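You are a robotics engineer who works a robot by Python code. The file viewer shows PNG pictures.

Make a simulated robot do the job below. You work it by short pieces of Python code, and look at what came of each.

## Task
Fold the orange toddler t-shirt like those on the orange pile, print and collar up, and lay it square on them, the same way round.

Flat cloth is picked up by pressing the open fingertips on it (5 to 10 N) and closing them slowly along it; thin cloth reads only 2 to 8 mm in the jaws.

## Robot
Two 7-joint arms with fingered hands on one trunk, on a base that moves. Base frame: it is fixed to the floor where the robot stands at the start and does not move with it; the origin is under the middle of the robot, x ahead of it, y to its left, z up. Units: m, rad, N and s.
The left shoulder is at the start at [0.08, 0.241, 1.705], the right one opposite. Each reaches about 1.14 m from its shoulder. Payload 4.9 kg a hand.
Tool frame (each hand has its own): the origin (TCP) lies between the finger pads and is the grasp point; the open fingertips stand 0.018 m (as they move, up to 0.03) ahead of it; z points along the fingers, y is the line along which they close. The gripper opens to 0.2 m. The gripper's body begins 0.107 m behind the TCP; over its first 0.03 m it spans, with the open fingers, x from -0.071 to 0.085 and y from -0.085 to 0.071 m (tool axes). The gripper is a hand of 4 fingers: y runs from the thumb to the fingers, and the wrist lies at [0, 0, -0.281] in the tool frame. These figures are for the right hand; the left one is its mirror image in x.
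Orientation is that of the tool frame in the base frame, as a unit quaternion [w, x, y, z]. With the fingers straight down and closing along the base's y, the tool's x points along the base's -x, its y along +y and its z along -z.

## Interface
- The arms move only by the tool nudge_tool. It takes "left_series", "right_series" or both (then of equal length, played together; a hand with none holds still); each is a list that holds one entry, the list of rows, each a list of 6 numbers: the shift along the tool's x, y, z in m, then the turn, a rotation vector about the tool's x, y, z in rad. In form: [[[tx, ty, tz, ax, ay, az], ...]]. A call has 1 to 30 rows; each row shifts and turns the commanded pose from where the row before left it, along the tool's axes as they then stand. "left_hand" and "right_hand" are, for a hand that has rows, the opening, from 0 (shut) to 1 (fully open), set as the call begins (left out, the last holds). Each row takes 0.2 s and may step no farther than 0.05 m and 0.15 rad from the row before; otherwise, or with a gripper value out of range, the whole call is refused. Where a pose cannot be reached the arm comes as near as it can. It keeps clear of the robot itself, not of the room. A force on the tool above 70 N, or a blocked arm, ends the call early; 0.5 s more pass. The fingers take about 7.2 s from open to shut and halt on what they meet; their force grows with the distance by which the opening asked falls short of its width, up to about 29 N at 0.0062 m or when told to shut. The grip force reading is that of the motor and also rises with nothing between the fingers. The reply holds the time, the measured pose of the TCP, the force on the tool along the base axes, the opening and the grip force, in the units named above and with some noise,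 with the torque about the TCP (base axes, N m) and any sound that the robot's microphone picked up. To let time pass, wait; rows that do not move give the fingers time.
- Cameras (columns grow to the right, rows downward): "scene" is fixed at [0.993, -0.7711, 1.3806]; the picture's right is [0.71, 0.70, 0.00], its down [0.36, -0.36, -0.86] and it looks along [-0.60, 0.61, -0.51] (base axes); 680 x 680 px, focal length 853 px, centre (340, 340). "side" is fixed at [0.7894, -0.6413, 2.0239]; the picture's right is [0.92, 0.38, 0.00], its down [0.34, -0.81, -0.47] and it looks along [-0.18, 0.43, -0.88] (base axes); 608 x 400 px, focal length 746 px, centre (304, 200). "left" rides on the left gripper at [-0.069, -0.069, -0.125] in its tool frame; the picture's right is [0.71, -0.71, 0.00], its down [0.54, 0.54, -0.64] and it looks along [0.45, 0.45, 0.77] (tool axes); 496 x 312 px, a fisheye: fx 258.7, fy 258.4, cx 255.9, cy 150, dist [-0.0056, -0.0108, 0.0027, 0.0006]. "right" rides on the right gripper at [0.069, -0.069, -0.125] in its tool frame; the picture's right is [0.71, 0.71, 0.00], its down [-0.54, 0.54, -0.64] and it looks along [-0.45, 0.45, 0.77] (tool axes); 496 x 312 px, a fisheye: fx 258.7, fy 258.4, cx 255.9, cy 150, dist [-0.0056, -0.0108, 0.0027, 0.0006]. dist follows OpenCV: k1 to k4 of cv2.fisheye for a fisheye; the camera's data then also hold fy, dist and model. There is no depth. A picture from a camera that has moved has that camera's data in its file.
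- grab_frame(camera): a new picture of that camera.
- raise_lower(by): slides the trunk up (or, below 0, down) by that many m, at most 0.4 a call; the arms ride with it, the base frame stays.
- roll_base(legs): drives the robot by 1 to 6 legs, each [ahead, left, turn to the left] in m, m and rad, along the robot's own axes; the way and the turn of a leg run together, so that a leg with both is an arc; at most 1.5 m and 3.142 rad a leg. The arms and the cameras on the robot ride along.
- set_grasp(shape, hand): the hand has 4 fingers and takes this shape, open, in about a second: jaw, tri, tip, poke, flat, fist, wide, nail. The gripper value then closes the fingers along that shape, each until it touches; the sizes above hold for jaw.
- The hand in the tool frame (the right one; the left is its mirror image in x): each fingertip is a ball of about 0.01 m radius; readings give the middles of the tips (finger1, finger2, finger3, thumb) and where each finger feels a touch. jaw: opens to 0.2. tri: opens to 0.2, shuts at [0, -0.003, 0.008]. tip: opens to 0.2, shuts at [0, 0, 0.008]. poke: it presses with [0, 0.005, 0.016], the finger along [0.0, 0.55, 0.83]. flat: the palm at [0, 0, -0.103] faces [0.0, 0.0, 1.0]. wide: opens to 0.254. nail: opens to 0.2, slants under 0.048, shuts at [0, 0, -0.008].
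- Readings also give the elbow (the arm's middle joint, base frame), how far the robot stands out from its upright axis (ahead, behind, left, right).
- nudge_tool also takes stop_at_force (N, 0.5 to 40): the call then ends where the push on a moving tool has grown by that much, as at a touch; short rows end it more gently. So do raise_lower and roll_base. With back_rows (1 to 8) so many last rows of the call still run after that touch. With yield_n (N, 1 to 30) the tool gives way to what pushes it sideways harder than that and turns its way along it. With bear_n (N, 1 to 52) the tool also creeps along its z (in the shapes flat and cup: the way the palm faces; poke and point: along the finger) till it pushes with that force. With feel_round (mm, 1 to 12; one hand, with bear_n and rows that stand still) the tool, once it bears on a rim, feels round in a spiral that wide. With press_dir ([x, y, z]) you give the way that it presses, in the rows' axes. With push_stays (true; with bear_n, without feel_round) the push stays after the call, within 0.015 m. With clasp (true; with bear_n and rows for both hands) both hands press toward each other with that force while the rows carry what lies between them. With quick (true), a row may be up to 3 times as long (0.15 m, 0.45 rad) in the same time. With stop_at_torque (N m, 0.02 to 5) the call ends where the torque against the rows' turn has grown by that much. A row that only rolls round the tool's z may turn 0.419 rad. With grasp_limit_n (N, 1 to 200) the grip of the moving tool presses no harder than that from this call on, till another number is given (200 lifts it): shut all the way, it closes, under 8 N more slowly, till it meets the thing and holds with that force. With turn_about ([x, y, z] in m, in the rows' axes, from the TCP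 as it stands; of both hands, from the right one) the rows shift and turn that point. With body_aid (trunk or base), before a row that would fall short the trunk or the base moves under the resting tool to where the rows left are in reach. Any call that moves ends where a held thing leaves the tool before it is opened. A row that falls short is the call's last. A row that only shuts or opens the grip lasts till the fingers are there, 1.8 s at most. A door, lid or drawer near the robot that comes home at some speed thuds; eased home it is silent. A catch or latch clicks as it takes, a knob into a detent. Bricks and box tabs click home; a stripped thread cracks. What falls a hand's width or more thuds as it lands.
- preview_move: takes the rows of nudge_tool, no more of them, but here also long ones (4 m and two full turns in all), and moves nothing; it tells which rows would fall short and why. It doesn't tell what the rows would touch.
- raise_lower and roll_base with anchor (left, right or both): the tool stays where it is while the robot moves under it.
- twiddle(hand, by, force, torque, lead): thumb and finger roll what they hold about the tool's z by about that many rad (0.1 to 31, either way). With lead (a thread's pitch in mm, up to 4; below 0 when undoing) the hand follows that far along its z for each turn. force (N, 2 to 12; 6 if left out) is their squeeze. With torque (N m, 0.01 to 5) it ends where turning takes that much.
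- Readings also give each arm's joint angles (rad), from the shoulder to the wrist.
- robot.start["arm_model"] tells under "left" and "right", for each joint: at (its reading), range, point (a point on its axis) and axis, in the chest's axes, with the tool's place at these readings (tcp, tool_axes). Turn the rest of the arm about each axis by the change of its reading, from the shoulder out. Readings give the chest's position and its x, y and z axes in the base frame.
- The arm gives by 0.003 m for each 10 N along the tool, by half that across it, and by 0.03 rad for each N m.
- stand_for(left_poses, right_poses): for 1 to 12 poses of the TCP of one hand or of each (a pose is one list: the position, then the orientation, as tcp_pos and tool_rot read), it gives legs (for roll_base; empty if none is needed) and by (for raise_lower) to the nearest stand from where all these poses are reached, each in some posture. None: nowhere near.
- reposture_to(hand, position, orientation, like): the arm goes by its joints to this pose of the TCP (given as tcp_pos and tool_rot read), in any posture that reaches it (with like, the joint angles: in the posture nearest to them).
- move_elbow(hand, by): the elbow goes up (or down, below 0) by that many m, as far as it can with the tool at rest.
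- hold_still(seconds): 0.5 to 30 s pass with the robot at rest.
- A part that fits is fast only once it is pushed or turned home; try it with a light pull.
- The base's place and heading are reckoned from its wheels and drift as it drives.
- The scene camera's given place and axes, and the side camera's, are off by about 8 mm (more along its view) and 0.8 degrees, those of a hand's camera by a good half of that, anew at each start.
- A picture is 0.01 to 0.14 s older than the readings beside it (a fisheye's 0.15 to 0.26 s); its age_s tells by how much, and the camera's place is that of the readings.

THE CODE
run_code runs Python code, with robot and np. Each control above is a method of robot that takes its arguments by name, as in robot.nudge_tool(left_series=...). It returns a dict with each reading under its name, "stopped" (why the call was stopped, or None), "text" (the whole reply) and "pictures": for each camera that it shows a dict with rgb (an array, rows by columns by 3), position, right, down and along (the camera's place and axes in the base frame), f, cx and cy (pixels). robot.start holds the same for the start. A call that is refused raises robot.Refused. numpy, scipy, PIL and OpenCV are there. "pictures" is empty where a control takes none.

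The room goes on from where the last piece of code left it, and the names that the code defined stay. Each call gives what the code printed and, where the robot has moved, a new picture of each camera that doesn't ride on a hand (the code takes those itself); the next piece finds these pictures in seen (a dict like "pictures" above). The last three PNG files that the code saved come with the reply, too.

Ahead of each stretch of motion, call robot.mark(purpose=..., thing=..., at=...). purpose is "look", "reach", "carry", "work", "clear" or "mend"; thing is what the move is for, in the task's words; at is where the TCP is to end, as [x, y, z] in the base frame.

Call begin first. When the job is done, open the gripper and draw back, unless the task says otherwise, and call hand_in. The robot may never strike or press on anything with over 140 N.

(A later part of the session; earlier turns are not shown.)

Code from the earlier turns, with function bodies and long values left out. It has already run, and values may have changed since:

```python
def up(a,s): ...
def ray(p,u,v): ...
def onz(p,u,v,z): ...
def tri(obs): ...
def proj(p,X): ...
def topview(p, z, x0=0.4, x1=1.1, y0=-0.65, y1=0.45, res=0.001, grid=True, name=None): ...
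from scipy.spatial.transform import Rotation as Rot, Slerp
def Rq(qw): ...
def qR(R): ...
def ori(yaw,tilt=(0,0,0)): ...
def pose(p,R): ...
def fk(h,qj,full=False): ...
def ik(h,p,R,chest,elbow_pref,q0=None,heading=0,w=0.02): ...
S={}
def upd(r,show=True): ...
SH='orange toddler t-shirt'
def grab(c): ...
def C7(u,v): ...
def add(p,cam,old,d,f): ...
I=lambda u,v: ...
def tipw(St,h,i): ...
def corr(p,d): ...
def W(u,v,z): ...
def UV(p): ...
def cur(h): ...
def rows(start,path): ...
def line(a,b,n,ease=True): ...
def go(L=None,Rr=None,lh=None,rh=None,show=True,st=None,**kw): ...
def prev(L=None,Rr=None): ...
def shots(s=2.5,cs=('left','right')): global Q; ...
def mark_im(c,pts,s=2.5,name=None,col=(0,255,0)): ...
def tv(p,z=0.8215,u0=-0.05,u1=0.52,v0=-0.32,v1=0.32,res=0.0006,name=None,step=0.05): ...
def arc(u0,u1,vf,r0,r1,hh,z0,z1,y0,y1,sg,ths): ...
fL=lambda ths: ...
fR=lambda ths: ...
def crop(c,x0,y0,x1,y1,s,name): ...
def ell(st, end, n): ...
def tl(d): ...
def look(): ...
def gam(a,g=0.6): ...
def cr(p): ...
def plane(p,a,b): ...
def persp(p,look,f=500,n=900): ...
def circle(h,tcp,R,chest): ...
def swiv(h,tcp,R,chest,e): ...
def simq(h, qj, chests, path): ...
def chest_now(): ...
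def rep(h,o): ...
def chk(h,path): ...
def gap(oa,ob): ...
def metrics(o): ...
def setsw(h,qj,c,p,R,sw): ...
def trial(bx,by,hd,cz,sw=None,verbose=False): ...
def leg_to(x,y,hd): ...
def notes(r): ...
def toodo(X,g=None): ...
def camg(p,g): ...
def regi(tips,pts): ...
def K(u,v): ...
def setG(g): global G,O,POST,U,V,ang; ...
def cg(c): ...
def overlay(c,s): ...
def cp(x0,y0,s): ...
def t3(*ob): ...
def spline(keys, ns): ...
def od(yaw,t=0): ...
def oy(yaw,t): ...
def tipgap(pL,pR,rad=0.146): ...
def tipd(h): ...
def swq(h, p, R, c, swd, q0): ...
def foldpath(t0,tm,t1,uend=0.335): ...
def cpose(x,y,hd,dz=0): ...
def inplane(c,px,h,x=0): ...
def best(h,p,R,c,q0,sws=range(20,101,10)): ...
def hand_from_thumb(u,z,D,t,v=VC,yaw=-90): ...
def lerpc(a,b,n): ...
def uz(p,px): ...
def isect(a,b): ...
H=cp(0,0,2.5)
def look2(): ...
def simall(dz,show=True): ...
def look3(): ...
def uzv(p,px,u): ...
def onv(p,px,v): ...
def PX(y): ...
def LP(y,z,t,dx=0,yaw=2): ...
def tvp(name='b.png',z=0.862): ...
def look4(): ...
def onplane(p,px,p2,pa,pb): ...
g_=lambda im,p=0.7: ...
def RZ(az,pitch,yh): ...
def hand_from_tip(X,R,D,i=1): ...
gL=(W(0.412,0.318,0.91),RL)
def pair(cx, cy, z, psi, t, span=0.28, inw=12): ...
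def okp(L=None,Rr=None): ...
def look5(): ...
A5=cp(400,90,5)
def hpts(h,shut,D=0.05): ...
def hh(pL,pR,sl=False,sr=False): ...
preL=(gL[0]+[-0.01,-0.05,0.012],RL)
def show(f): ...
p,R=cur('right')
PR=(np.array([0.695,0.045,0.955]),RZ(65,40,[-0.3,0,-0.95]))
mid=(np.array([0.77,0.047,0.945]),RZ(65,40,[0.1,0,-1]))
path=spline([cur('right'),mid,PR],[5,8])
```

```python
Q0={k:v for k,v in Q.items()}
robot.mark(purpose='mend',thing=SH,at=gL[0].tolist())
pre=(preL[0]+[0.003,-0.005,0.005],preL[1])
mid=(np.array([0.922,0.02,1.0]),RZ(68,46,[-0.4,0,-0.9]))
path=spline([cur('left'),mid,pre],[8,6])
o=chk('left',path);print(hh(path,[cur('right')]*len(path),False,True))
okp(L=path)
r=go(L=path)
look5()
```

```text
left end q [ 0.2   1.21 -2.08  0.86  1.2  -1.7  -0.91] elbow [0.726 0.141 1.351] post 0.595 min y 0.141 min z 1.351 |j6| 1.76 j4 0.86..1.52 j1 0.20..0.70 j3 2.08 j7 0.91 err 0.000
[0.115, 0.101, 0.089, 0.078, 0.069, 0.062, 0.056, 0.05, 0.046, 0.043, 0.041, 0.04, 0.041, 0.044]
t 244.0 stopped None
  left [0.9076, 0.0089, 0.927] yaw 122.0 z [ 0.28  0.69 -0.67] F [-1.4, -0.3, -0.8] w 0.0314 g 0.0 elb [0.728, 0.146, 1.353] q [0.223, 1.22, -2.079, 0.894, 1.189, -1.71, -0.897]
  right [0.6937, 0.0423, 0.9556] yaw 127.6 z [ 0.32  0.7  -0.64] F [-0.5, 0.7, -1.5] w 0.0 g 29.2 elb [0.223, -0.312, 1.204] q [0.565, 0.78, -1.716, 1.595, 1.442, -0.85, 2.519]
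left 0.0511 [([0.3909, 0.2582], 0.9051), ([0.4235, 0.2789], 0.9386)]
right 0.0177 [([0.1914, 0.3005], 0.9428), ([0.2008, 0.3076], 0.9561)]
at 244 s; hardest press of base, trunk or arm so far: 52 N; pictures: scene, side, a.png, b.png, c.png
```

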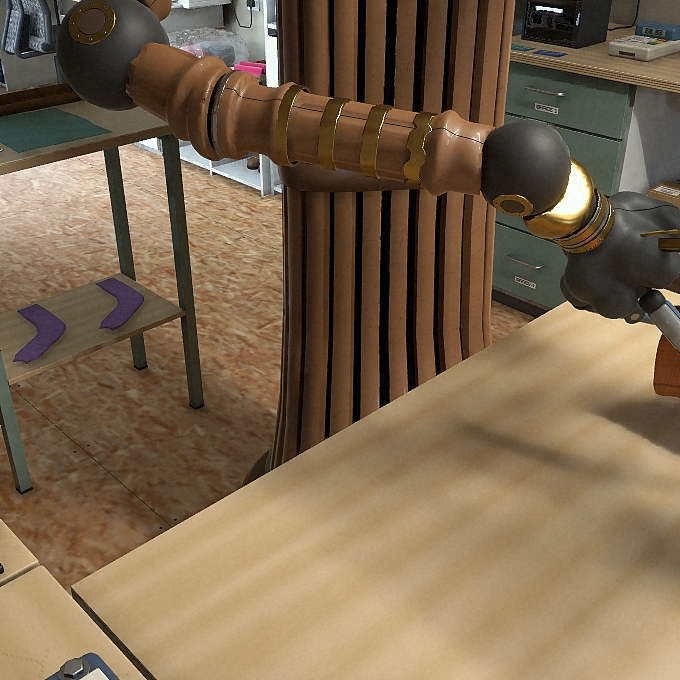

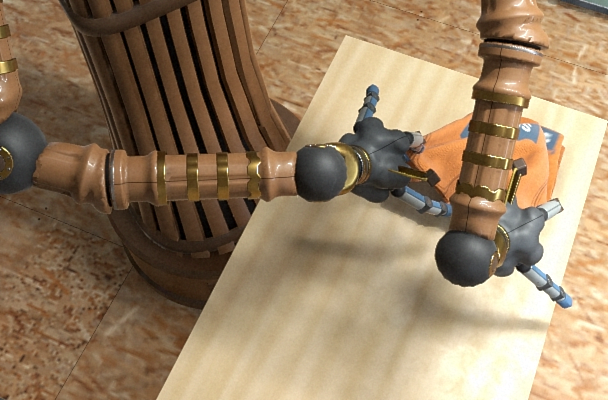

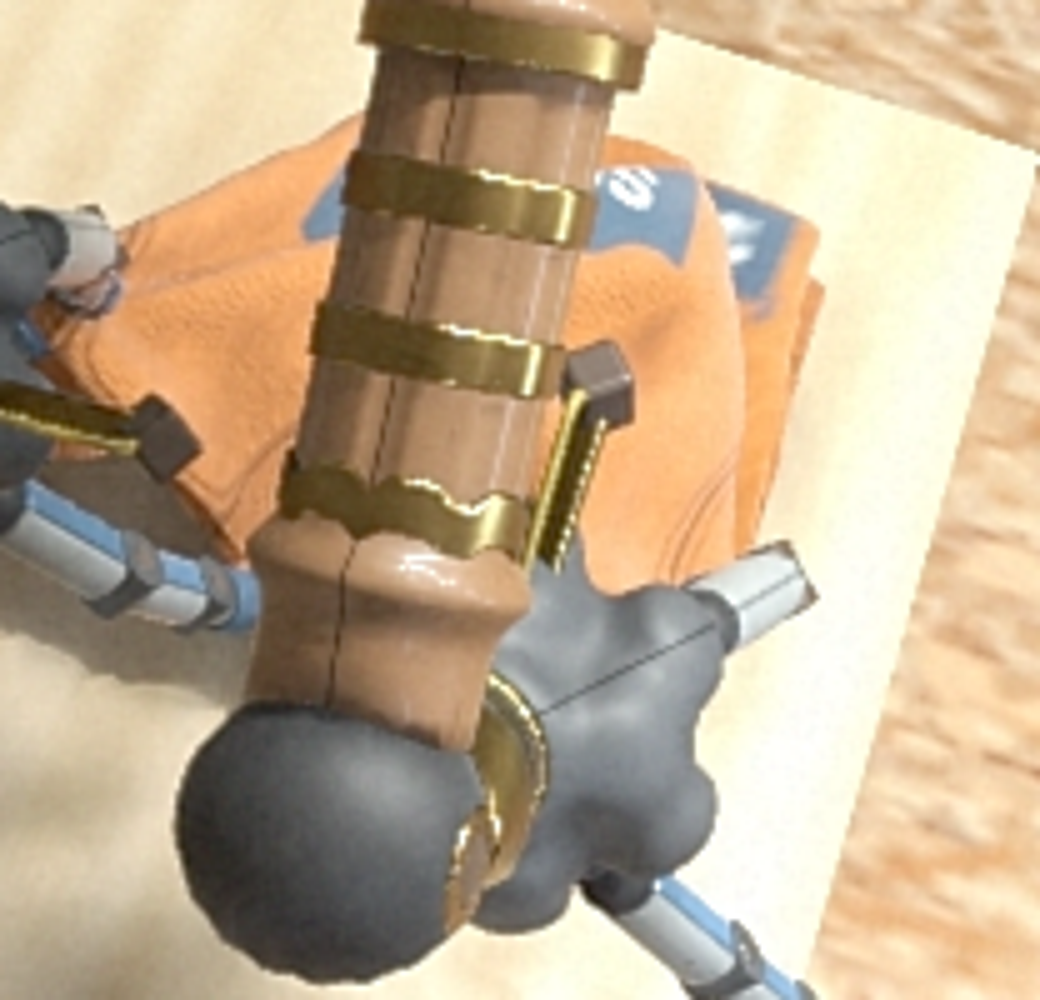

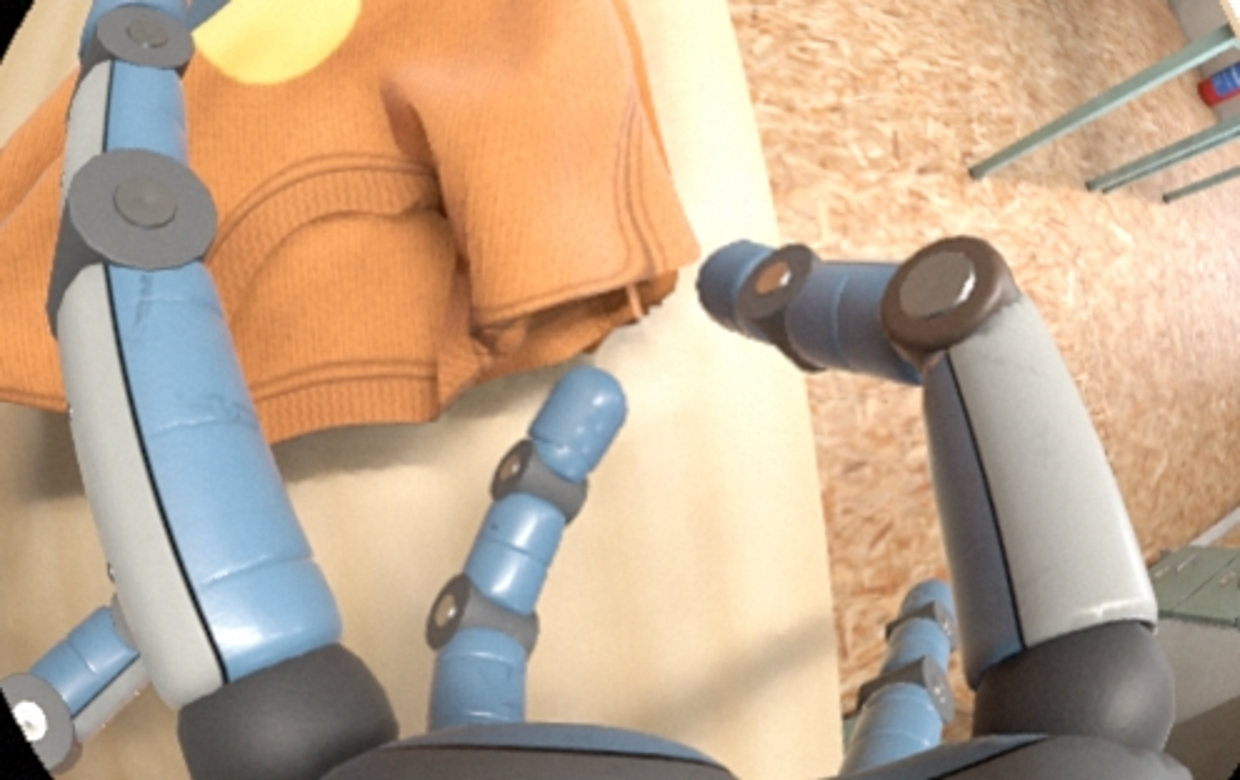

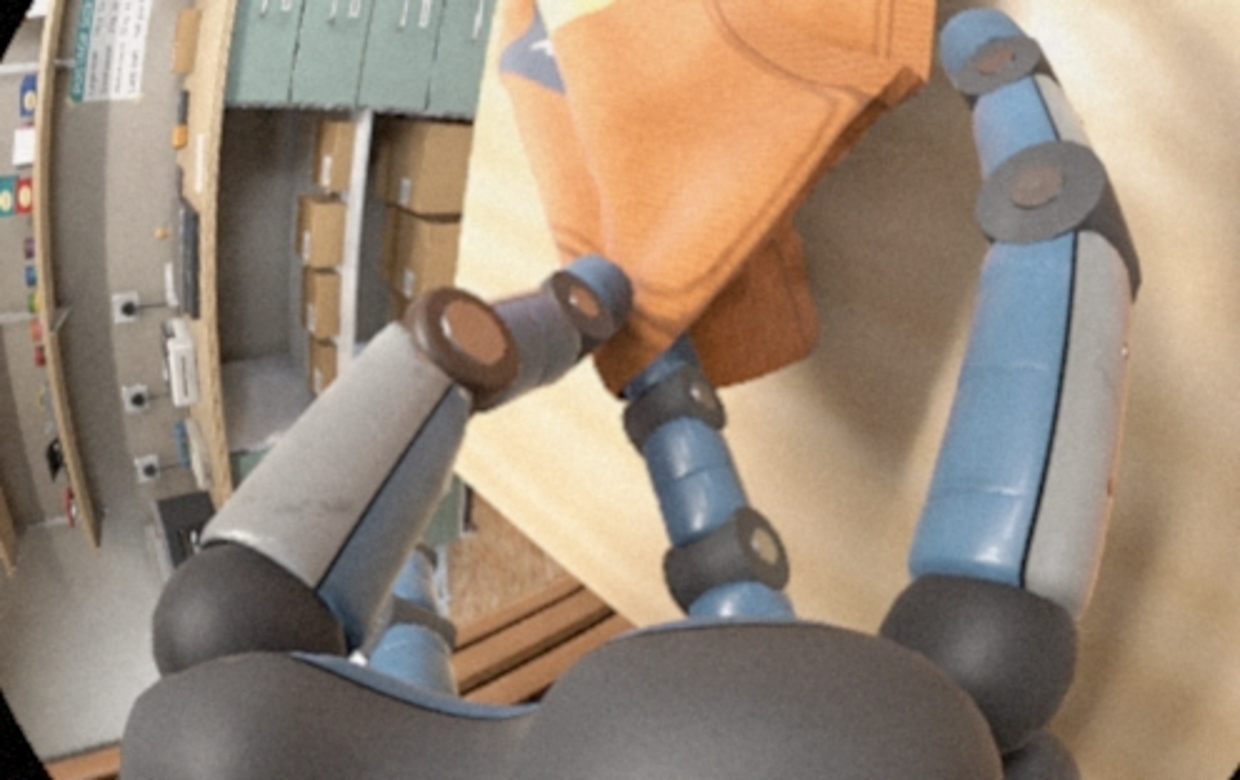

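```python
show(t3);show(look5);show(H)
for nm,a,b in [('junction',(655,622),(640,275)),('Vcorner',(735,652),(698,256)),('inner',(503,590),(475,322)),('necktip',(420,655),(437,420)),('sticking',(645,640),(630,287))]:
    X=tri([(Q0['side'],*A5(*a)),(Q['left'],*H(*b))]);print(nm,X)
```

```text
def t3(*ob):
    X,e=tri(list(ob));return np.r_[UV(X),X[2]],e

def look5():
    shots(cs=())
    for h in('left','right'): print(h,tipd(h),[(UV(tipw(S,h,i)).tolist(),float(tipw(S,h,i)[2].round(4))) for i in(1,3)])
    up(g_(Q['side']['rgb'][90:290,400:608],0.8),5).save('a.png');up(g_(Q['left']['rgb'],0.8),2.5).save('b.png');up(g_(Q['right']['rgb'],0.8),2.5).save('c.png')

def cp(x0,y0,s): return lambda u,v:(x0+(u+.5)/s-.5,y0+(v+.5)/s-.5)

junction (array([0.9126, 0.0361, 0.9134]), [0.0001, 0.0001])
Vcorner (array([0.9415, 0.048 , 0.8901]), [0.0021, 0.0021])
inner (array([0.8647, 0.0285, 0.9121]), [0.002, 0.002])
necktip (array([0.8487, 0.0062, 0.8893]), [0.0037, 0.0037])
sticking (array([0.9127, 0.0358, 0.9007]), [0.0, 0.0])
at 244 s; hardest press of base, trunk or arm so far: 52 N; pictures: none, as the robot has not moved
```

```python
g2=(np.array([0.909,0.054,0.918]),cur('left')[1])
path=spline([cur('left'),(np.array([0.908,0.03,0.919]),g2[1]),g2],[3,3])
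okp(L=path);r=go(L=path)
look5()
```

```text
t 245.5 stopped None
  left [0.9089, 0.0538, 0.9179] yaw 122.0 z [ 0.28  0.69 -0.67] F [-0.2, -0.8, 0.1] w 0.0314 g 0.0 elb [0.7501, 0.187, 1.358] q [0.332, 1.237, -2.131, 1.04, 1.171, -1.693, -0.838]
  right [0.6939, 0.043, 0.9555] yaw 127.6 z [ 0.32  0.7  -0.64] F [-0.5, 0.7, -1.5] w 0.0 g 28.5 elb [0.223, -0.312, 1.203] q [0.565, 0.78, -1.716, 1.593, 1.443, -0.85, 2.519]
left 0.0511 [([0.3921, 0.3031], 0.896), ([0.4247, 0.3237], 0.9295)]
right 0.0177 [([0.1916, 0.3012], 0.9427), ([0.201, 0.3083], 0.956)]
at 246 s; hardest press of base, trunk or arm so far: 52 N; pictures: scene, side, a.png, b.png, c.png
```

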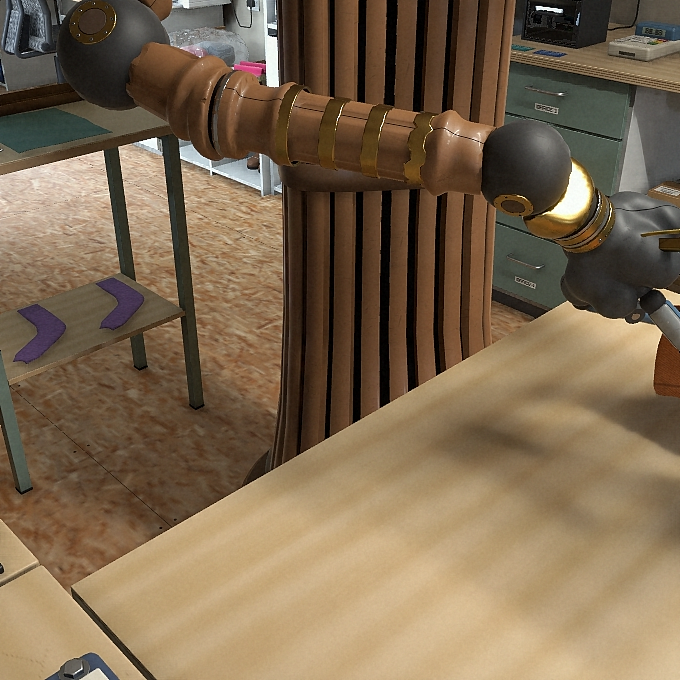

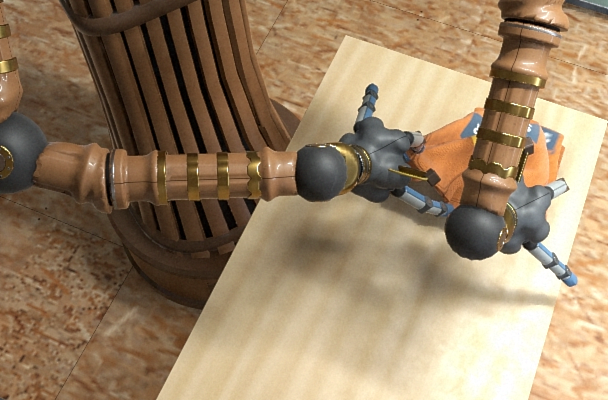

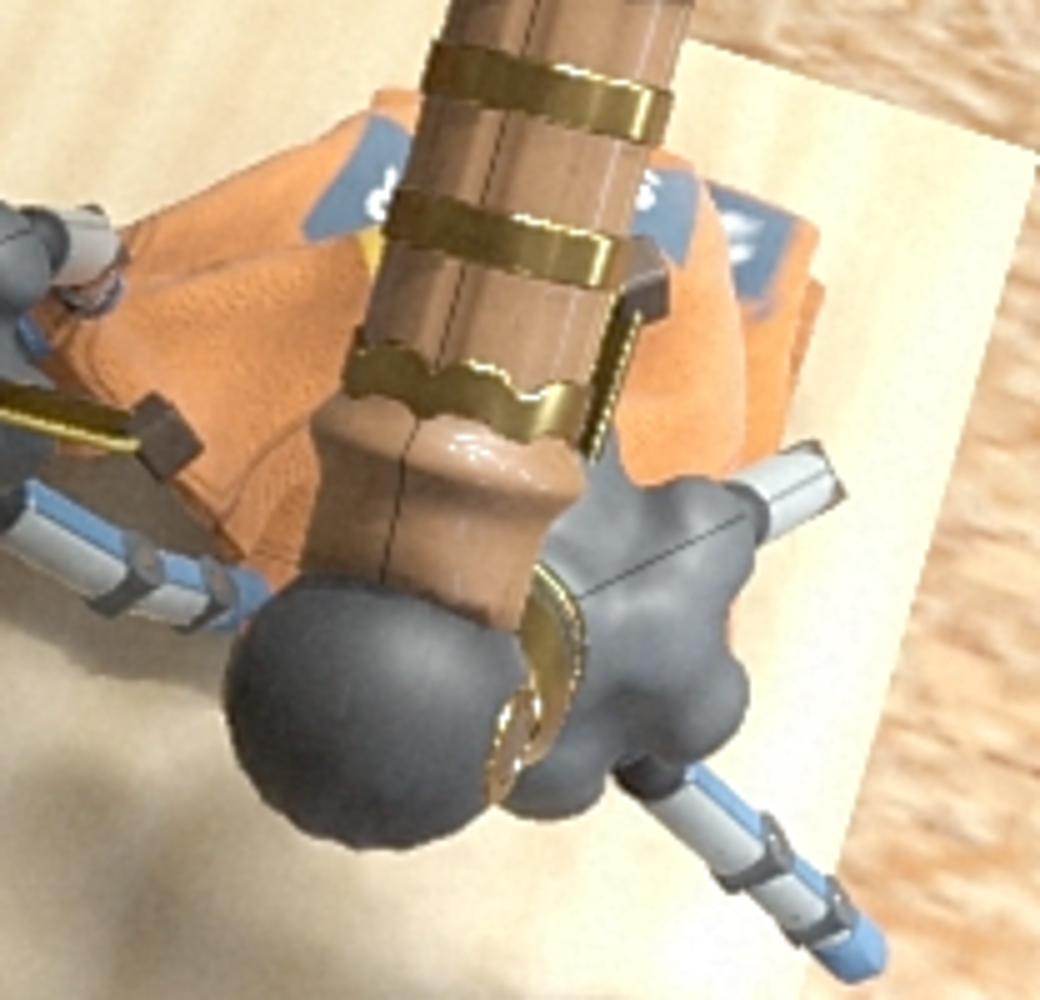

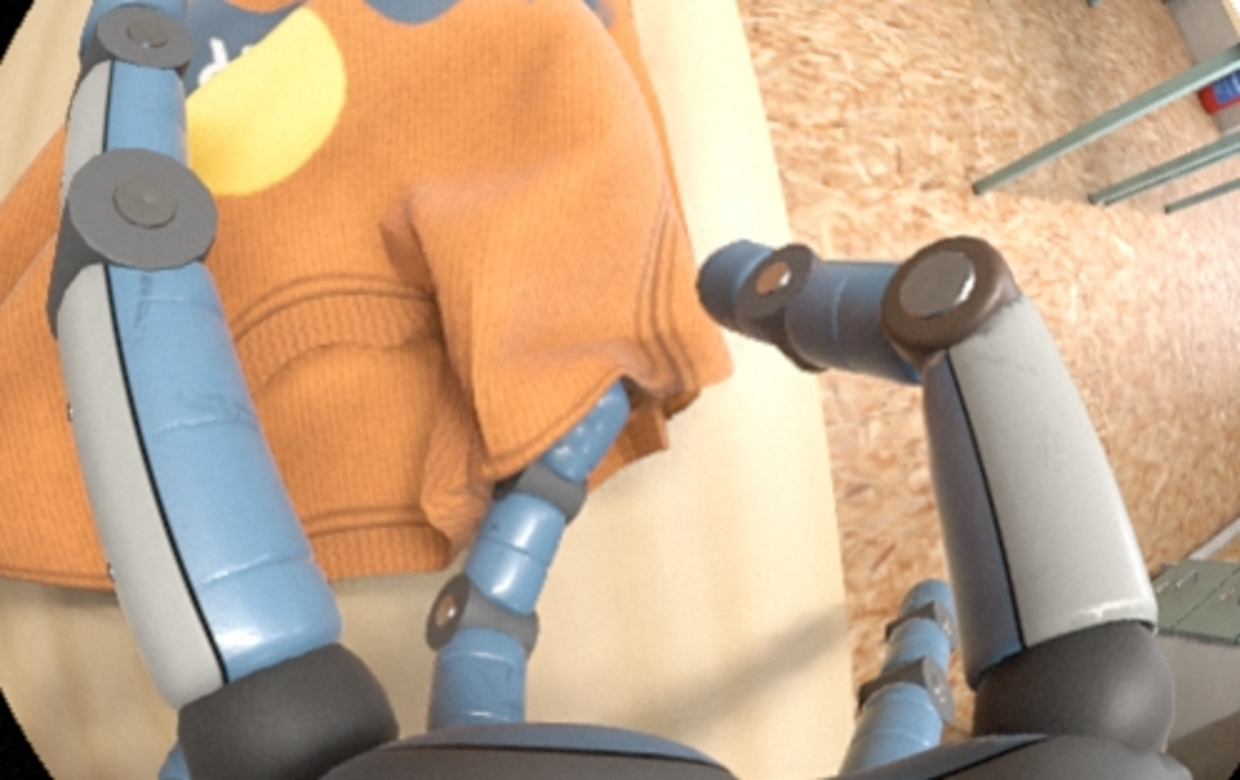

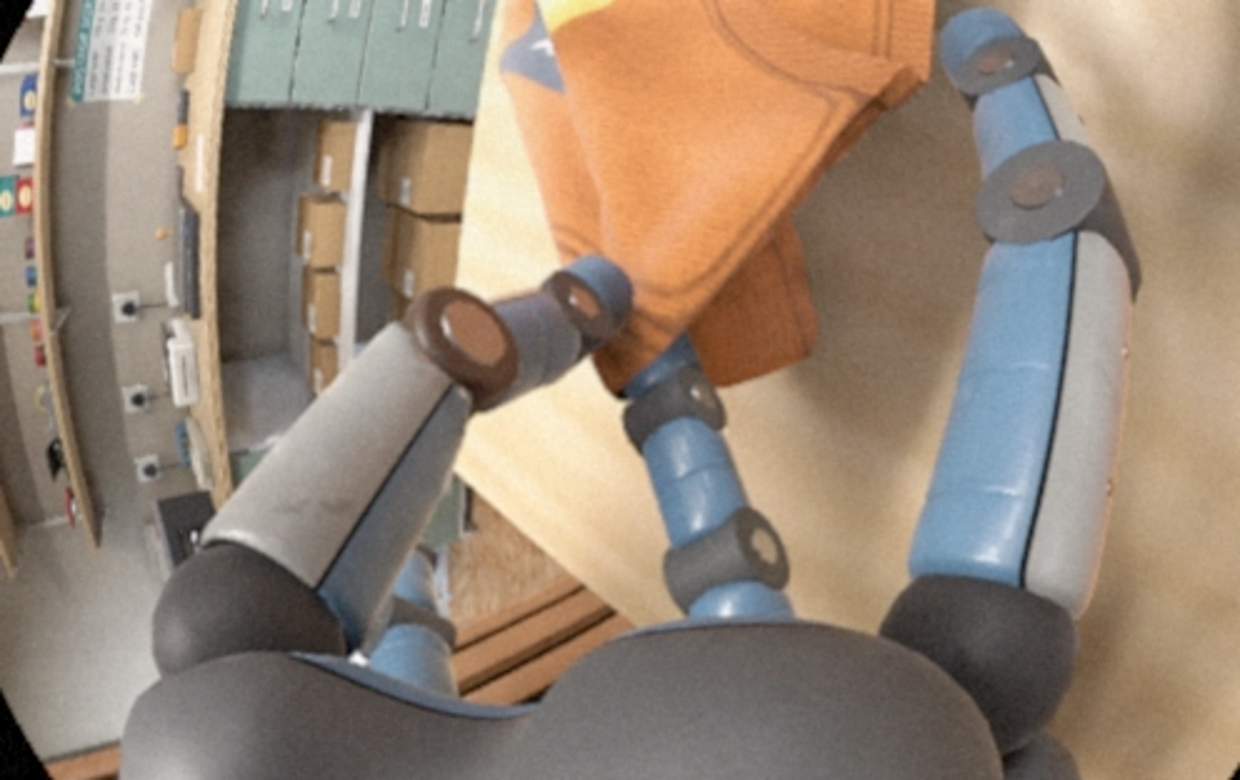

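```python
p,R=cur('left')
r=go(L=line((p,R),(p+[0.001,0.004,-0.002],R),7,False),lh=0.0)
print(tipd('left'),S['left_grasp_force'])
look5()
```

```text
t 248.3 stopped None
  left [0.9098, 0.0583, 0.9159] yaw 122.0 z [ 0.28  0.69 -0.67] F [0.0, -1.8, -0.7] w 0.0 g 28.6 elb [0.751, 0.19, 1.357] q [0.34, 1.234, -2.135, 1.045, 1.166, -1.691, -0.838]
  right [0.6939, 0.0428, 0.9555] yaw 127.6 z [ 0.32  0.7  -0.64] F [-0.6, 0.7, -1.5] w 0.0 g 28.8 elb [0.223, -0.312, 1.204] q [0.565, 0.78, -1.716, 1.593, 1.443, -0.85, 2.519]
0.0169 28.6
left 0.0169 [([0.4045, 0.3182], 0.9031), ([0.4156, 0.3231], 0.9148)]
right 0.0177 [([0.1916, 0.301], 0.9427), ([0.201, 0.3081], 0.956)]
at 248 s; hardest press of base, trunk or arm so far: 52 N; pictures: scene, side, a.png, b.png, c.png
```

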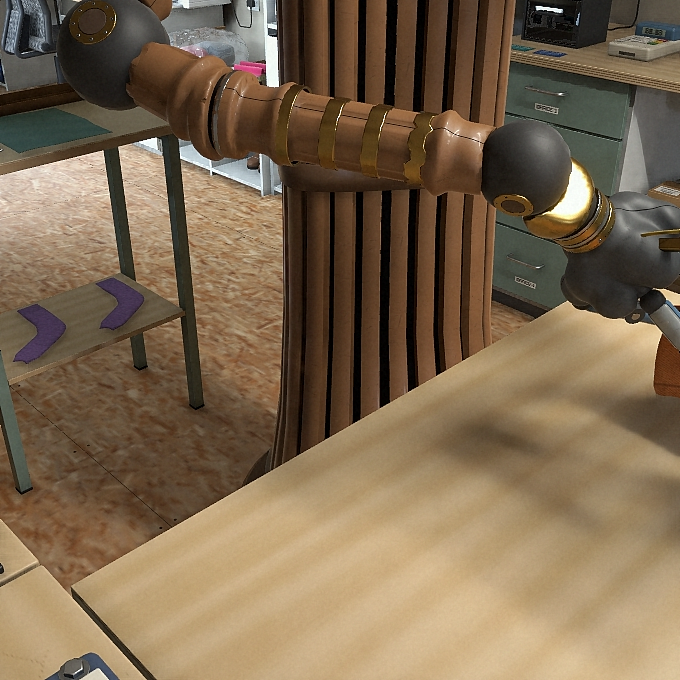

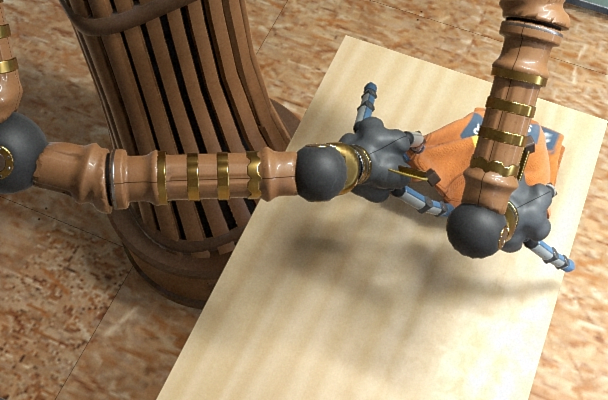

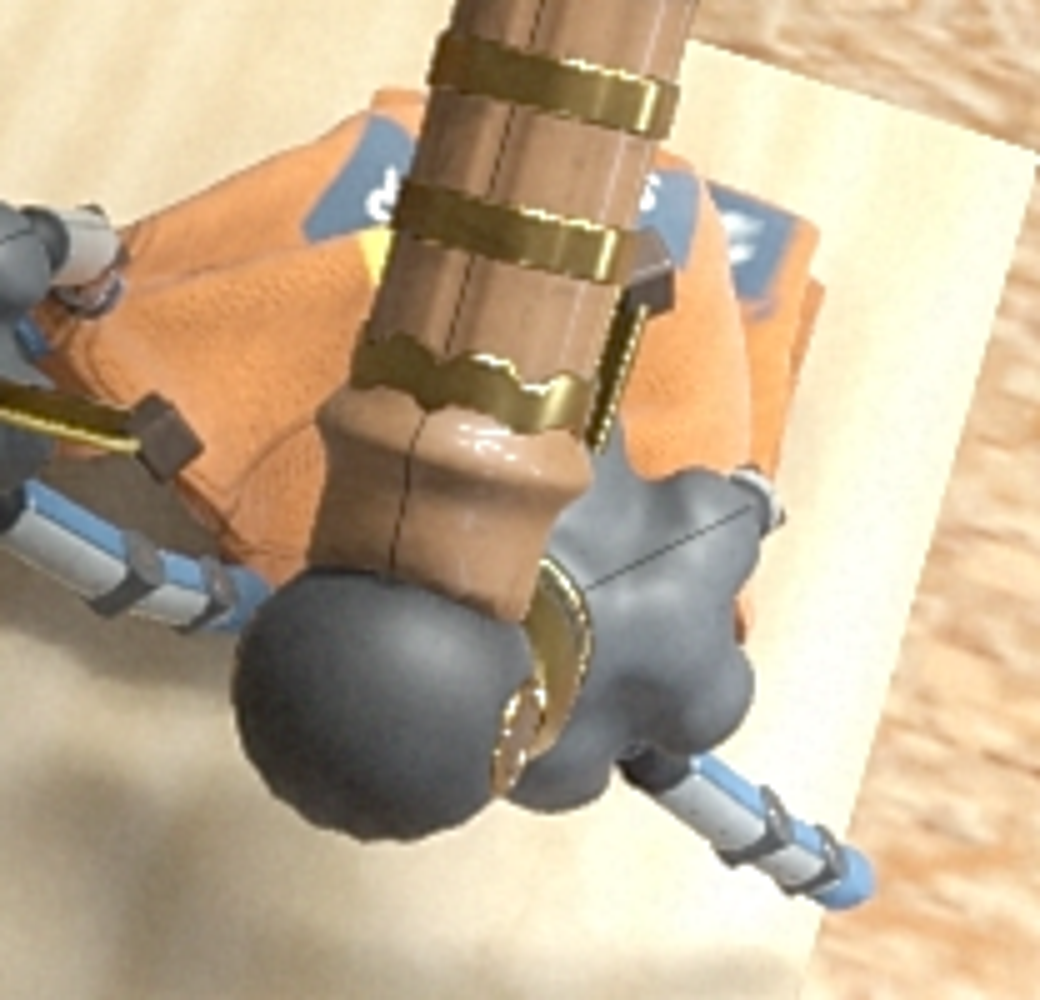

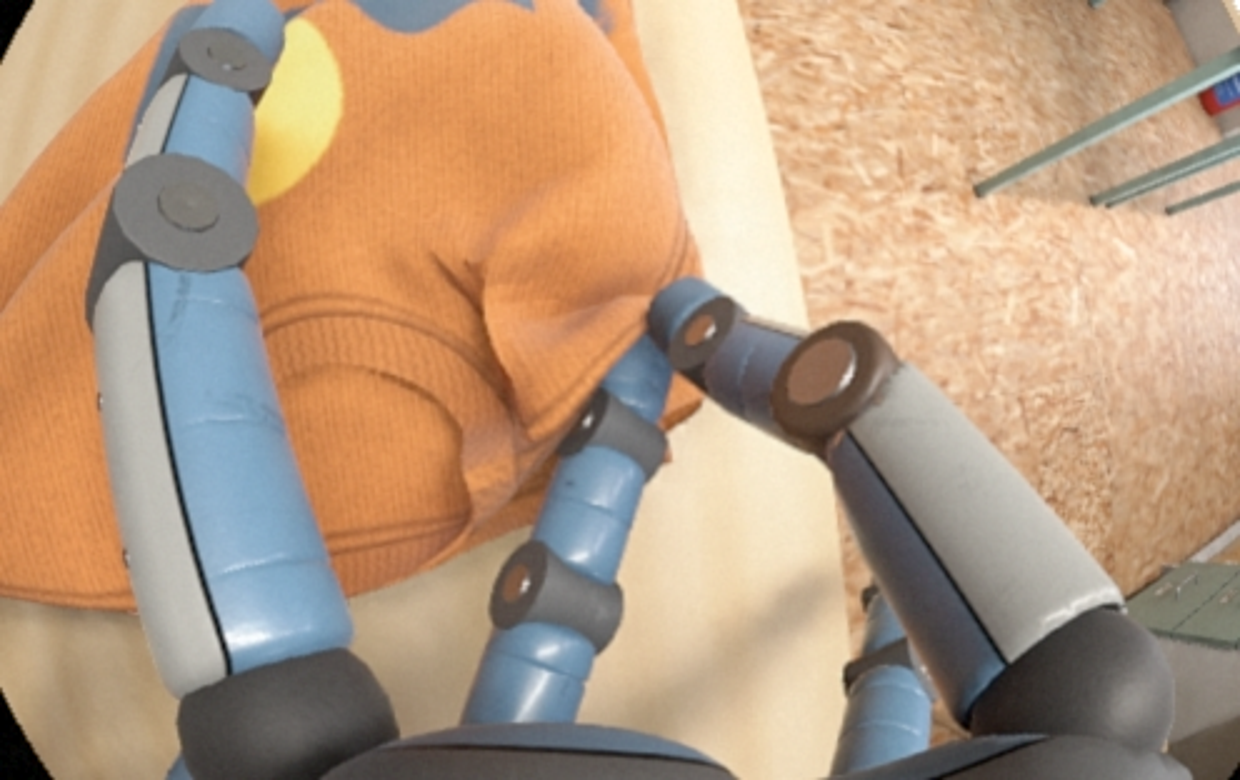

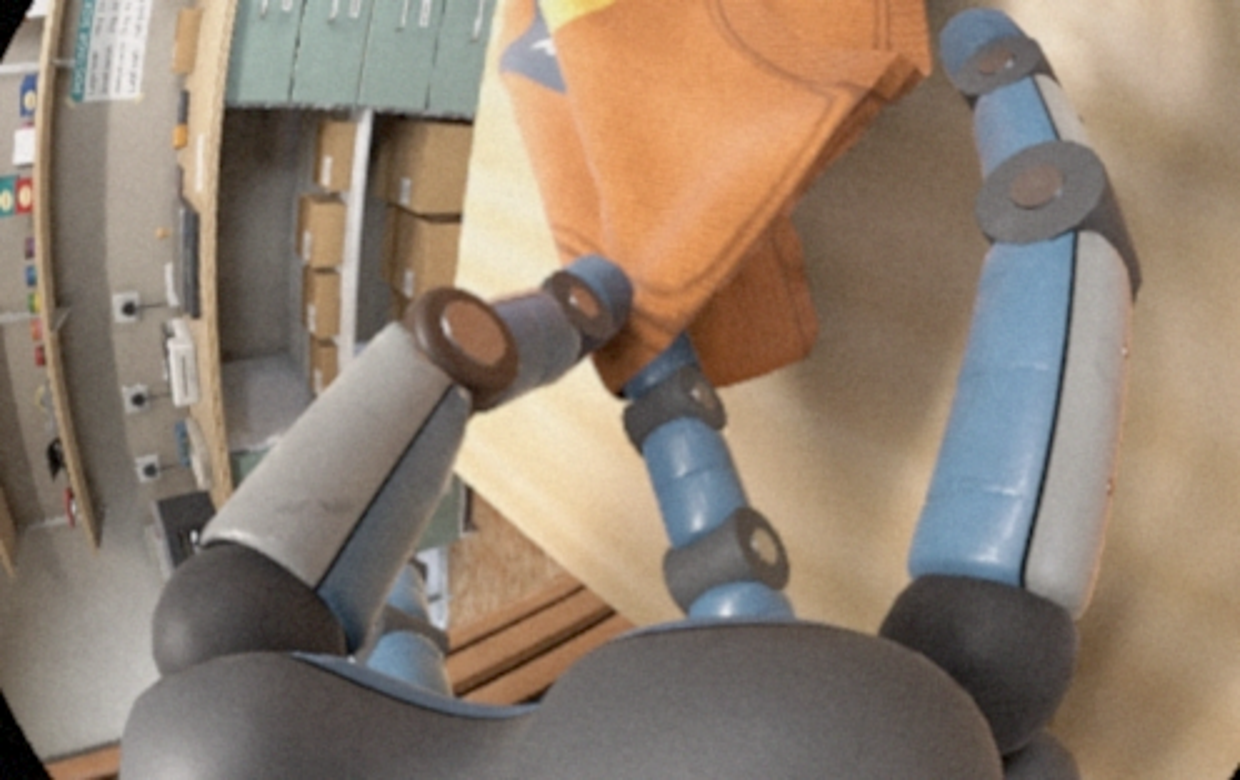

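```python
def pth(keys,ns,start=None):
    st=start or (cur('left'),cur('right'))
    return spline([st[0]]+[k[0] for k in keys],ns),spline([st[1]]+[k[1] for k in keys],ns)
sp=0.262
keys=[pair(0.82,0.10,1.15,5,-20,0.25),pair(0.82,0.11,1.30,8,0,sp),pair(0.85,-0.06,1.30,50,15,sp),pair(0.92,-0.16,1.27,90,28,sp),pair(0.82,-0.16,1.12,90,35,sp),pair(0.68,-0.16,0.96,90,42,sp),pair(0.51,-0.16,0.86,90,48,sp)]
for dz in (0,0.08,0.15):
    c=chest_now();c=(c[0]+[0,0,dz],c[1])
    st=tuple((cur(h)[0]+[0,0,dz],cur(h)[1]) for h in('left','right'))
    PL,PRr=pth(keys,[10,8,10,10,8,8,8],st)
    print('dz',dz)
    for h,P,s0 in(('left',PL,st[0]),('right',PRr,st[1])):
        o=simq(h,S[h+'_joint angles'],c,[s0]+P);rep(h,o)
        for i in np.cumsum([10,8,10,10,8,8,8]): print('   ',o[i][0].round(2),o[i][1].round(2))
print(hh(PL,PRr,True,True))
```

```text
dz 0
left end q [ 0.46  0.69 -2.33  1.86 -0.18 -1.92  2.39] elbow [0.622 0.271 1.162] post 0.634 min y 0.186 min z 1.162 |j6| 1.92 j4 1.02..2.19 j1 0.32..1.12 j3 2.34 j7 2.39 err 0.000
    [ 0.81  1.45 -1.69  1.32  1.58 -1.82 -0.27] [0.81 0.38 1.47]
    [ 1.05  1.54 -1.43  1.54  1.74 -1.77 -0.26] [0.8  0.49 1.52]
    [ 1.12  1.47 -1.4   1.83  1.53 -1.43  0.62] [0.79 0.52 1.49]
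    [ 0.95  1.47 -1.53  2.02  0.99 -1.5   1.66] [0.81 0.44 1.48]
    [ 0.91  1.29 -1.87  2.18  0.53 -1.55  1.95] [0.79 0.42 1.39]
    [ 0.73  1.02 -2.23  2.1   0.07 -1.71  2.23] [0.74 0.35 1.27]
    [ 0.46  0.69 -2.33  1.86 -0.18 -1.92  2.39] [0.62 0.27 1.16]
right end q [ 1.33  1.03 -2.32  1.74  1.13 -0.22 -0.2 ] elbow [-0.039 -0.384  1.271] post 0.232 min y -0.425 min z 1.204 |j6| 1.52 j4 1.09..1.92 j1 0.05..1.33 j3 2.32 j7 2.64 err 0.000
    [ 0.22  1.29 -1.61  1.87  1.34 -1.21  2.51] [ 0.39 -0.34  1.4 ]
    [ 0.05  1.61 -1.5   1.9   1.45 -1.52  2.64] [ 0.45 -0.29  1.55]
    [ 0.4   1.62 -1.53  1.77  1.4  -1.35  1.42] [ 0.34 -0.4   1.55]
    [ 0.29  1.47 -1.44  1.09  1.58 -1.13  0.06] [ 0.38 -0.37  1.49]
    [ 0.59  1.25 -1.61  1.5   1.32 -0.87  0.18] [ 0.26 -0.42  1.38]
    [ 0.97  1.   -1.9   1.68  1.05 -0.6   0.09] [ 0.1  -0.41  1.27]
    [ 1.33  1.03 -2.32  1.74  1.13 -0.22 -0.2 ] [-0.04 -0.38  1.27]
dz 0.08
left end q [ 0.64  0.5  -2.36  1.63 -0.38 -1.72  2.29] elbow [0.559 0.319 1.199] post 0.634 min y 0.186 min z 1.199 |j6| 1.74 j4 1.02..2.08 j1 0.32..1.13 j3 2.37 j7 2.29 err 0.000
    [ 0.79  1.36 -1.75  1.25  1.51 -1.74 -0.31] [0.81 0.37 1.51]
    [ 1.06  1.45 -1.51  1.55  1.65 -1.69 -0.29] [0.79 0.49 1.56]
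    [ 1.13  1.36 -1.48  1.83  1.41 -1.38  0.59] [0.78 0.52 1.52]
    [ 0.96  1.29 -1.59  1.99  0.81 -1.5   1.61] [0.79 0.44 1.48]
    [ 0.96  1.1  -1.94  2.08  0.34 -1.5   1.85] [0.75 0.43 1.39]
    [ 0.85  0.83 -2.27  1.92 -0.11 -1.58  2.12] [0.68 0.38 1.28]
    [ 0.64  0.5  -2.36  1.63 -0.38 -1.72  2.29] [0.56 0.32 1.2 ]
right end q [ 1.1   1.05 -2.48  1.51  1.3   0.09 -0.21] elbow [ 0.04  -0.406  1.357] post 0.239 min y -0.411 min z 1.284 |j6| 1.47 j4 1.06..1.92 j1 0.05..1.11 j3 2.48 j7 2.65 err 0.000
    [ 0.22  1.2  -1.7   1.8   1.24 -1.13  2.47] [ 0.38 -0.33  1.44]
    [ 0.05  1.51 -1.59  1.91  1.32 -1.47  2.65] [ 0.45 -0.29  1.58]
    [ 0.4   1.57 -1.67  1.77  1.32 -1.23  1.45] [ 0.34 -0.4   1.6 ]
    [ 0.28  1.42 -1.55  1.06  1.6  -1.01  0.03] [ 0.38 -0.36  1.54]
    [ 0.56  1.21 -1.73  1.4   1.33 -0.73  0.13] [ 0.26 -0.41  1.44]
    [ 0.9   0.97 -2.    1.51  1.11 -0.43  0.01] [ 0.12 -0.39  1.34]
    [ 1.1   1.05 -2.48  1.51  1.3   0.09 -0.21] [ 0.04 -0.41  1.36]
dz 0.15
left end q [ 0.78  0.35 -2.37  1.4  -0.54 -1.52  2.26] elbow [0.498 0.337 1.245] post 0.634 min y 0.186 min z 1.245 |j6| 1.69 j4 1.00..1.99 j1 0.32..1.14 j3 2.38 j7 2.26 err 0.000
    [ 0.75  1.28 -1.79  1.14  1.46 -1.66 -0.35] [0.8  0.35 1.54]
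    [ 1.06  1.38 -1.59  1.52  1.58 -1.61 -0.32] [0.79 0.49 1.59]
    [ 1.14  1.27 -1.56  1.8   1.31 -1.32  0.56] [0.77 0.52 1.54]
    [ 0.98  1.14 -1.63  1.94  0.66 -1.47  1.55] [0.77 0.44 1.49]
    [ 1.01  0.94 -1.98  1.97  0.2  -1.43  1.77] [0.71 0.44 1.4 ]
    [ 0.94  0.68 -2.29  1.75 -0.25 -1.43  2.05] [0.63 0.39 1.31]
    [ 0.78  0.35 -2.37  1.4  -0.54 -1.52  2.26] [0.5  0.34 1.25]
right end q [ 1.39  0.66 -2.2   1.27  1.81 -0.35 -1.23] elbow [-0.005 -0.278  1.308] post 0.245 min y -0.401 min z 1.308 |j6| 1.42 j4 1.00..1.90 j1 0.05..1.39 j3 2.21 j7 2.65 err 0.000
    [ 0.22  1.12 -1.77  1.71  1.18 -1.06  2.41] [ 0.37 -0.31  1.47]
    [ 0.05  1.41 -1.67  1.88  1.2  -1.42  2.65] [ 0.44 -0.29  1.6 ]
    [ 0.38  1.53 -1.78  1.74  1.25 -1.13  1.47] [ 0.34 -0.4   1.65]
    [ 0.26  1.36 -1.63  1.    1.63 -0.92 -0.03] [ 0.38 -0.35  1.58]
    [ 0.52  1.16 -1.81  1.27  1.38 -0.61  0.05] [ 0.28 -0.39  1.49]
    [ 0.82  0.93 -2.05  1.31  1.28 -0.29 -0.16] [ 0.15 -0.38  1.39]
    [ 1.39  0.66 -2.2   1.27  1.81 -0.35 -1.23] [-0.01 -0.28  1.31]
[0.039, 0.046, 0.055, 0.056, 0.047, 0.036, 0.024, 0.013, -0.001, -0.005, -0.004, -0.002, 0.0, 0.002, 0.004, 0.005, 0.006, 0.007, 0.009, 0.011, 0.01, 0.007, 0.003, 0.0, 0.0, 0.003, 0.006, 0.007, 0.005, 0.003, 0.001, 0.001, 0.003, 0.005, 0.008, 0.009, 0.008, 0.007, 0.007, 0.007, 0.007, 0.007, 0.007, 0.007, 0.007, 0.007, 0.007, 0.007, 0.007, 0.007, 0.007, 0.007, 0.007, 0.007, 0.007, 0.007, 0.007, 0.007, 0.007, 0.007, 0.007, 0.007]
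at 248 s; hardest press of base, trunk or arm so far: 52 N; pictures: none, as the robot has not moved
```

```python
def pair2(cx,cy,z,psi,t,span=0.262,sk=-18,inw=8):
    a,b=pair(cx,cy,z,psi,t,span,inw);Z=Rot.from_euler('z',sk,degrees=True)
    return (a[0],Z*a[1]),(b[0],Z*b[1])
keys=[pair2(0.82,0.09,1.15,5,-20,0.25,-22),pair2(0.82,0.11,1.30,8,0,sp),pair2(0.85,-0.06,1.30,50,12,sp),pair2(0.90,-0.16,1.27,90,24,sp),pair2(0.82,-0.16,1.12,90,33,sp),pair2(0.68,-0.16,0.96,90,42,sp),pair2(0.51,-0.16,0.86,90,48,sp)]
for dz in (0,0.08):
    c=chest_now();c=(c[0]+[0,0,dz],c[1])
    st=tuple((cur(h)[0]+[0,0,dz],cur(h)[1]) for h in('left','right'))
    PL,PRr=pth(keys,[10,8,10,10,8,8,8],st)
    print('dz',dz)
    for h,P,s0 in(('left',PL,st[0]),('right',PRr,st[1])):
        o=simq(h,S[h+'_joint angles'],c,[s0]+P);rep(h,o)
        for i in np.cumsum([10,8,10,10,8,8,8]): print('   ',o[i][0].round(2),o[i][1].round(2))
print(hh(PL,PRr,True,True))
```

```text
dz 0
left end q [ 0.7   0.68 -2.47  1.94 -0.37 -1.73  2.09] elbow [0.625 0.337 1.156] post 0.634 min y 0.186 min z 1.156 |j6| 1.77 j4 1.02..2.21 j1 0.32..1.08 j3 2.47 j7 2.09 err 0.000
    [ 0.81  1.51 -1.76  1.48  1.47 -1.76 -0.52] [0.82 0.38 1.49]
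    [ 1.05  1.58 -1.47  1.59  1.71 -1.75 -0.54] [0.8  0.49 1.53]
    [ 1.07  1.52 -1.43  1.74  1.62 -1.48  0.29] [0.79 0.49 1.51]
    [ 0.98  1.51 -1.53  2.01  1.15 -1.41  1.35] [0.81 0.46 1.5 ]
    [ 0.99  1.31 -1.86  2.19  0.61 -1.38  1.63] [0.79 0.45 1.4 ]
    [ 0.89  1.01 -2.28  2.16 -0.03 -1.53  1.92] [0.73 0.41 1.26]
    [ 0.7   0.68 -2.47  1.94 -0.37 -1.73  2.09] [0.63 0.34 1.16]
right end q [ 1.46  0.9  -2.39  1.87 -0.04 -0.48  0.99] elbow [-0.065 -0.336  1.227] post 0.242 min y -0.427 min z 1.204 |j6| 1.62 j4 1.24..1.91 j1 -0.01..1.46 j3 2.39 j7 2.96 err 0.000
    [ 0.23  1.28 -1.61  1.91  1.23 -1.26  2.94] [ 0.39 -0.34  1.4 ]
    [-0.01  1.59 -1.48  1.83  1.48 -1.62  2.93] [ 0.46 -0.27  1.54]
    [ 0.32  1.62 -1.52  1.69  1.4  -1.51  1.73] [ 0.37 -0.38  1.55]
    [ 0.3   1.53 -1.52  1.24  1.39 -1.18  0.6 ] [ 0.37 -0.37  1.51]
    [ 0.54  1.33 -1.71  1.6   0.99 -0.94  0.85] [ 0.28 -0.42  1.42]
    [ 0.92  1.03 -2.    1.81  0.39 -0.75  0.99] [ 0.12 -0.41  1.28]
    [ 1.46  0.9  -2.39  1.87 -0.04 -0.48  0.99] [-0.06 -0.34  1.23]
dz 0.08
left end q [ 0.89  0.52 -2.54  1.71 -0.52 -1.52  2.04] elbow [0.564 0.374 1.201] post 0.634 min y 0.186 min z 1.201 |j6| 1.69 j4 1.02..2.10 j1 0.32..1.09 j3 2.54 j7 2.04 err 0.000
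    [ 0.78  1.42 -1.83  1.41  1.39 -1.67 -0.53] [0.81 0.37 1.53]
    [ 1.05  1.5  -1.56  1.6   1.62 -1.66 -0.55] [0.8  0.49 1.57]
    [ 1.08  1.42 -1.51  1.75  1.51 -1.42  0.28] [0.79 0.5  1.54]
    [ 0.99  1.34 -1.6   1.99  0.98 -1.4   1.32] [0.79 0.46 1.5 ]
    [ 1.03  1.13 -1.94  2.1   0.44 -1.34  1.55] [0.75 0.46 1.4 ]
    [ 1.    0.84 -2.33  1.98 -0.18 -1.38  1.82] [0.67 0.43 1.28]
    [ 0.89  0.52 -2.54  1.71 -0.52 -1.52  2.04] [0.56 0.37 1.2 ]
right end q [ 1.46  0.78 -2.4   1.65 -0.15 -0.34  1.02] elbow [-0.046 -0.303  1.269] post 0.250 min y -0.411 min z 1.269 |j6| 1.57 j4 1.22..1.87 j1 -0.00..1.46 j3 2.40 j7 2.95 err 0.000
    [ 0.23  1.17 -1.69  1.85  1.12 -1.19  2.89] [ 0.37 -0.33  1.43]
    [-0.    1.48 -1.56  1.84  1.35 -1.57  2.93] [ 0.46 -0.27  1.57]
    [ 0.32  1.56 -1.64  1.7   1.32 -1.4   1.76] [ 0.37 -0.38  1.6 ]
    [ 0.29  1.47 -1.63  1.22  1.37 -1.06  0.61] [ 0.37 -0.37  1.56]
    [ 0.51  1.28 -1.82  1.51  0.92 -0.81  0.88] [ 0.29 -0.41  1.47]
    [ 0.89  0.95 -2.06  1.64  0.29 -0.63  1.03] [ 0.13 -0.39  1.33]
    [ 1.46  0.78 -2.4   1.65 -0.15 -0.34  1.02] [-0.05 -0.3   1.27]
[0.04, 0.048, 0.056, 0.064, 0.07, 0.077, 0.079, 0.075, 0.069, 0.064, 0.063, 0.064, 0.064, 0.064, 0.063, 0.062, 0.06, 0.057, 0.043, 0.035, 0.032, 0.033, 0.037, 0.043, 0.05, 0.055, 0.058, 0.057, 0.055, 0.055, 0.057, 0.059, 0.062, 0.065, 0.067, 0.066, 0.062, 0.054, 0.057, 0.058, 0.058, 0.057, 0.055, 0.053, 0.052, 0.051, 0.05, 0.05, 0.049, 0.048, 0.048, 0.047, 0.046, 0.046, 0.045, 0.045, 0.045, 0.044, 0.044, 0.043, 0.043, 0.043]
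at 248 s; hardest press of base, trunk or arm so far: 52 N; pictures: none, as the robot has not moved
```

```python
keys=[pair2(0.815,0.08,1.10,12,-25,0.245,-22),pair2(0.83,0.07,1.31,34,0,0.26)]
PL,PRr=pth(keys,[11,11])
chk('left',PL);chk('right',PRr);print(hh(PL,PRr,True,True));print([round(float(np.linalg.norm(a[0]-b[0])),3) for a,b in zip(PL,PRr)])
okp(PL,PRr)
robot.mark(purpose='mend',thing=SH,at=keys[-1][1][0].tolist())
r=go(PL,PRr);print(tipd('left'),tipd('right'))
def lookh():
    shots(cs=())
    up(g_(Q['side']['rgb'],0.8),2).save('a.png');up(g_(Q['left']['rgb'],0.8),2).save('b.png');up(g_(Q['right']['rgb'],0.8),2).save('c.png')
lookh()
```

```text
left end q [ 1.12  1.56 -1.42  1.67  1.71 -1.74 -0.08] elbow [0.787 0.518 1.525] post 0.634 min y 0.186 min z 1.353 |j6| 1.77 j4 1.02..1.67 j1 0.32..1.12 j3 2.13 j7 0.85 err 0.000
right end q [ 0.16  1.62 -1.48  1.77  1.55 -1.54  2.26] elbow [ 0.417 -0.329  1.554] post 0.283 min y -0.353 min z 1.204 |j6| 1.54 j4 1.58..1.86 j1 0.16..0.57 j3 1.72 j7 2.65 err 0.000
[0.038, 0.044, 0.05, 0.056, 0.061, 0.066, 0.071, 0.072, 0.069, 0.063, 0.058, 0.056, 0.053, 0.051, 0.05, 0.049, 0.049, 0.05, 0.051, 0.052, 0.054, 0.056]
[0.222, 0.225, 0.228, 0.23, 0.233, 0.236, 0.238, 0.24, 0.242, 0.244, 0.245, 0.246, 0.247, 0.247, 0.248, 0.249, 0.25, 0.251, 0.252, 0.254, 0.257, 0.26]
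t 253.8 stopped None
  left [0.9362, 0.1441, 1.3098] yaw -164.2 z [-0.14 -0.04 -0.99] F [-2.0, -0.7, -1.4] w 0.0 g 29.1 elb [0.781, 0.521, 1.528] q [1.131, 1.56, -1.415, 1.686, 1.717, -1.737, -0.072]
  right [0.7221, -0.0001, 1.3098] yaw -164.1 z [ 0.13  0.04 -0.99] F [0.8, 0.7, 0.1] w 0.0 g 29.3 elb [0.415, -0.328, 1.558] q [0.155, 1.632, -1.484, 1.777, 1.56, -1.541, 2.271]
0.0146 0.0168
at 254 s; hardest press of base, trunk or arm so far: 52 N; pictures: scene, side, a.png, b.png, c.png
```

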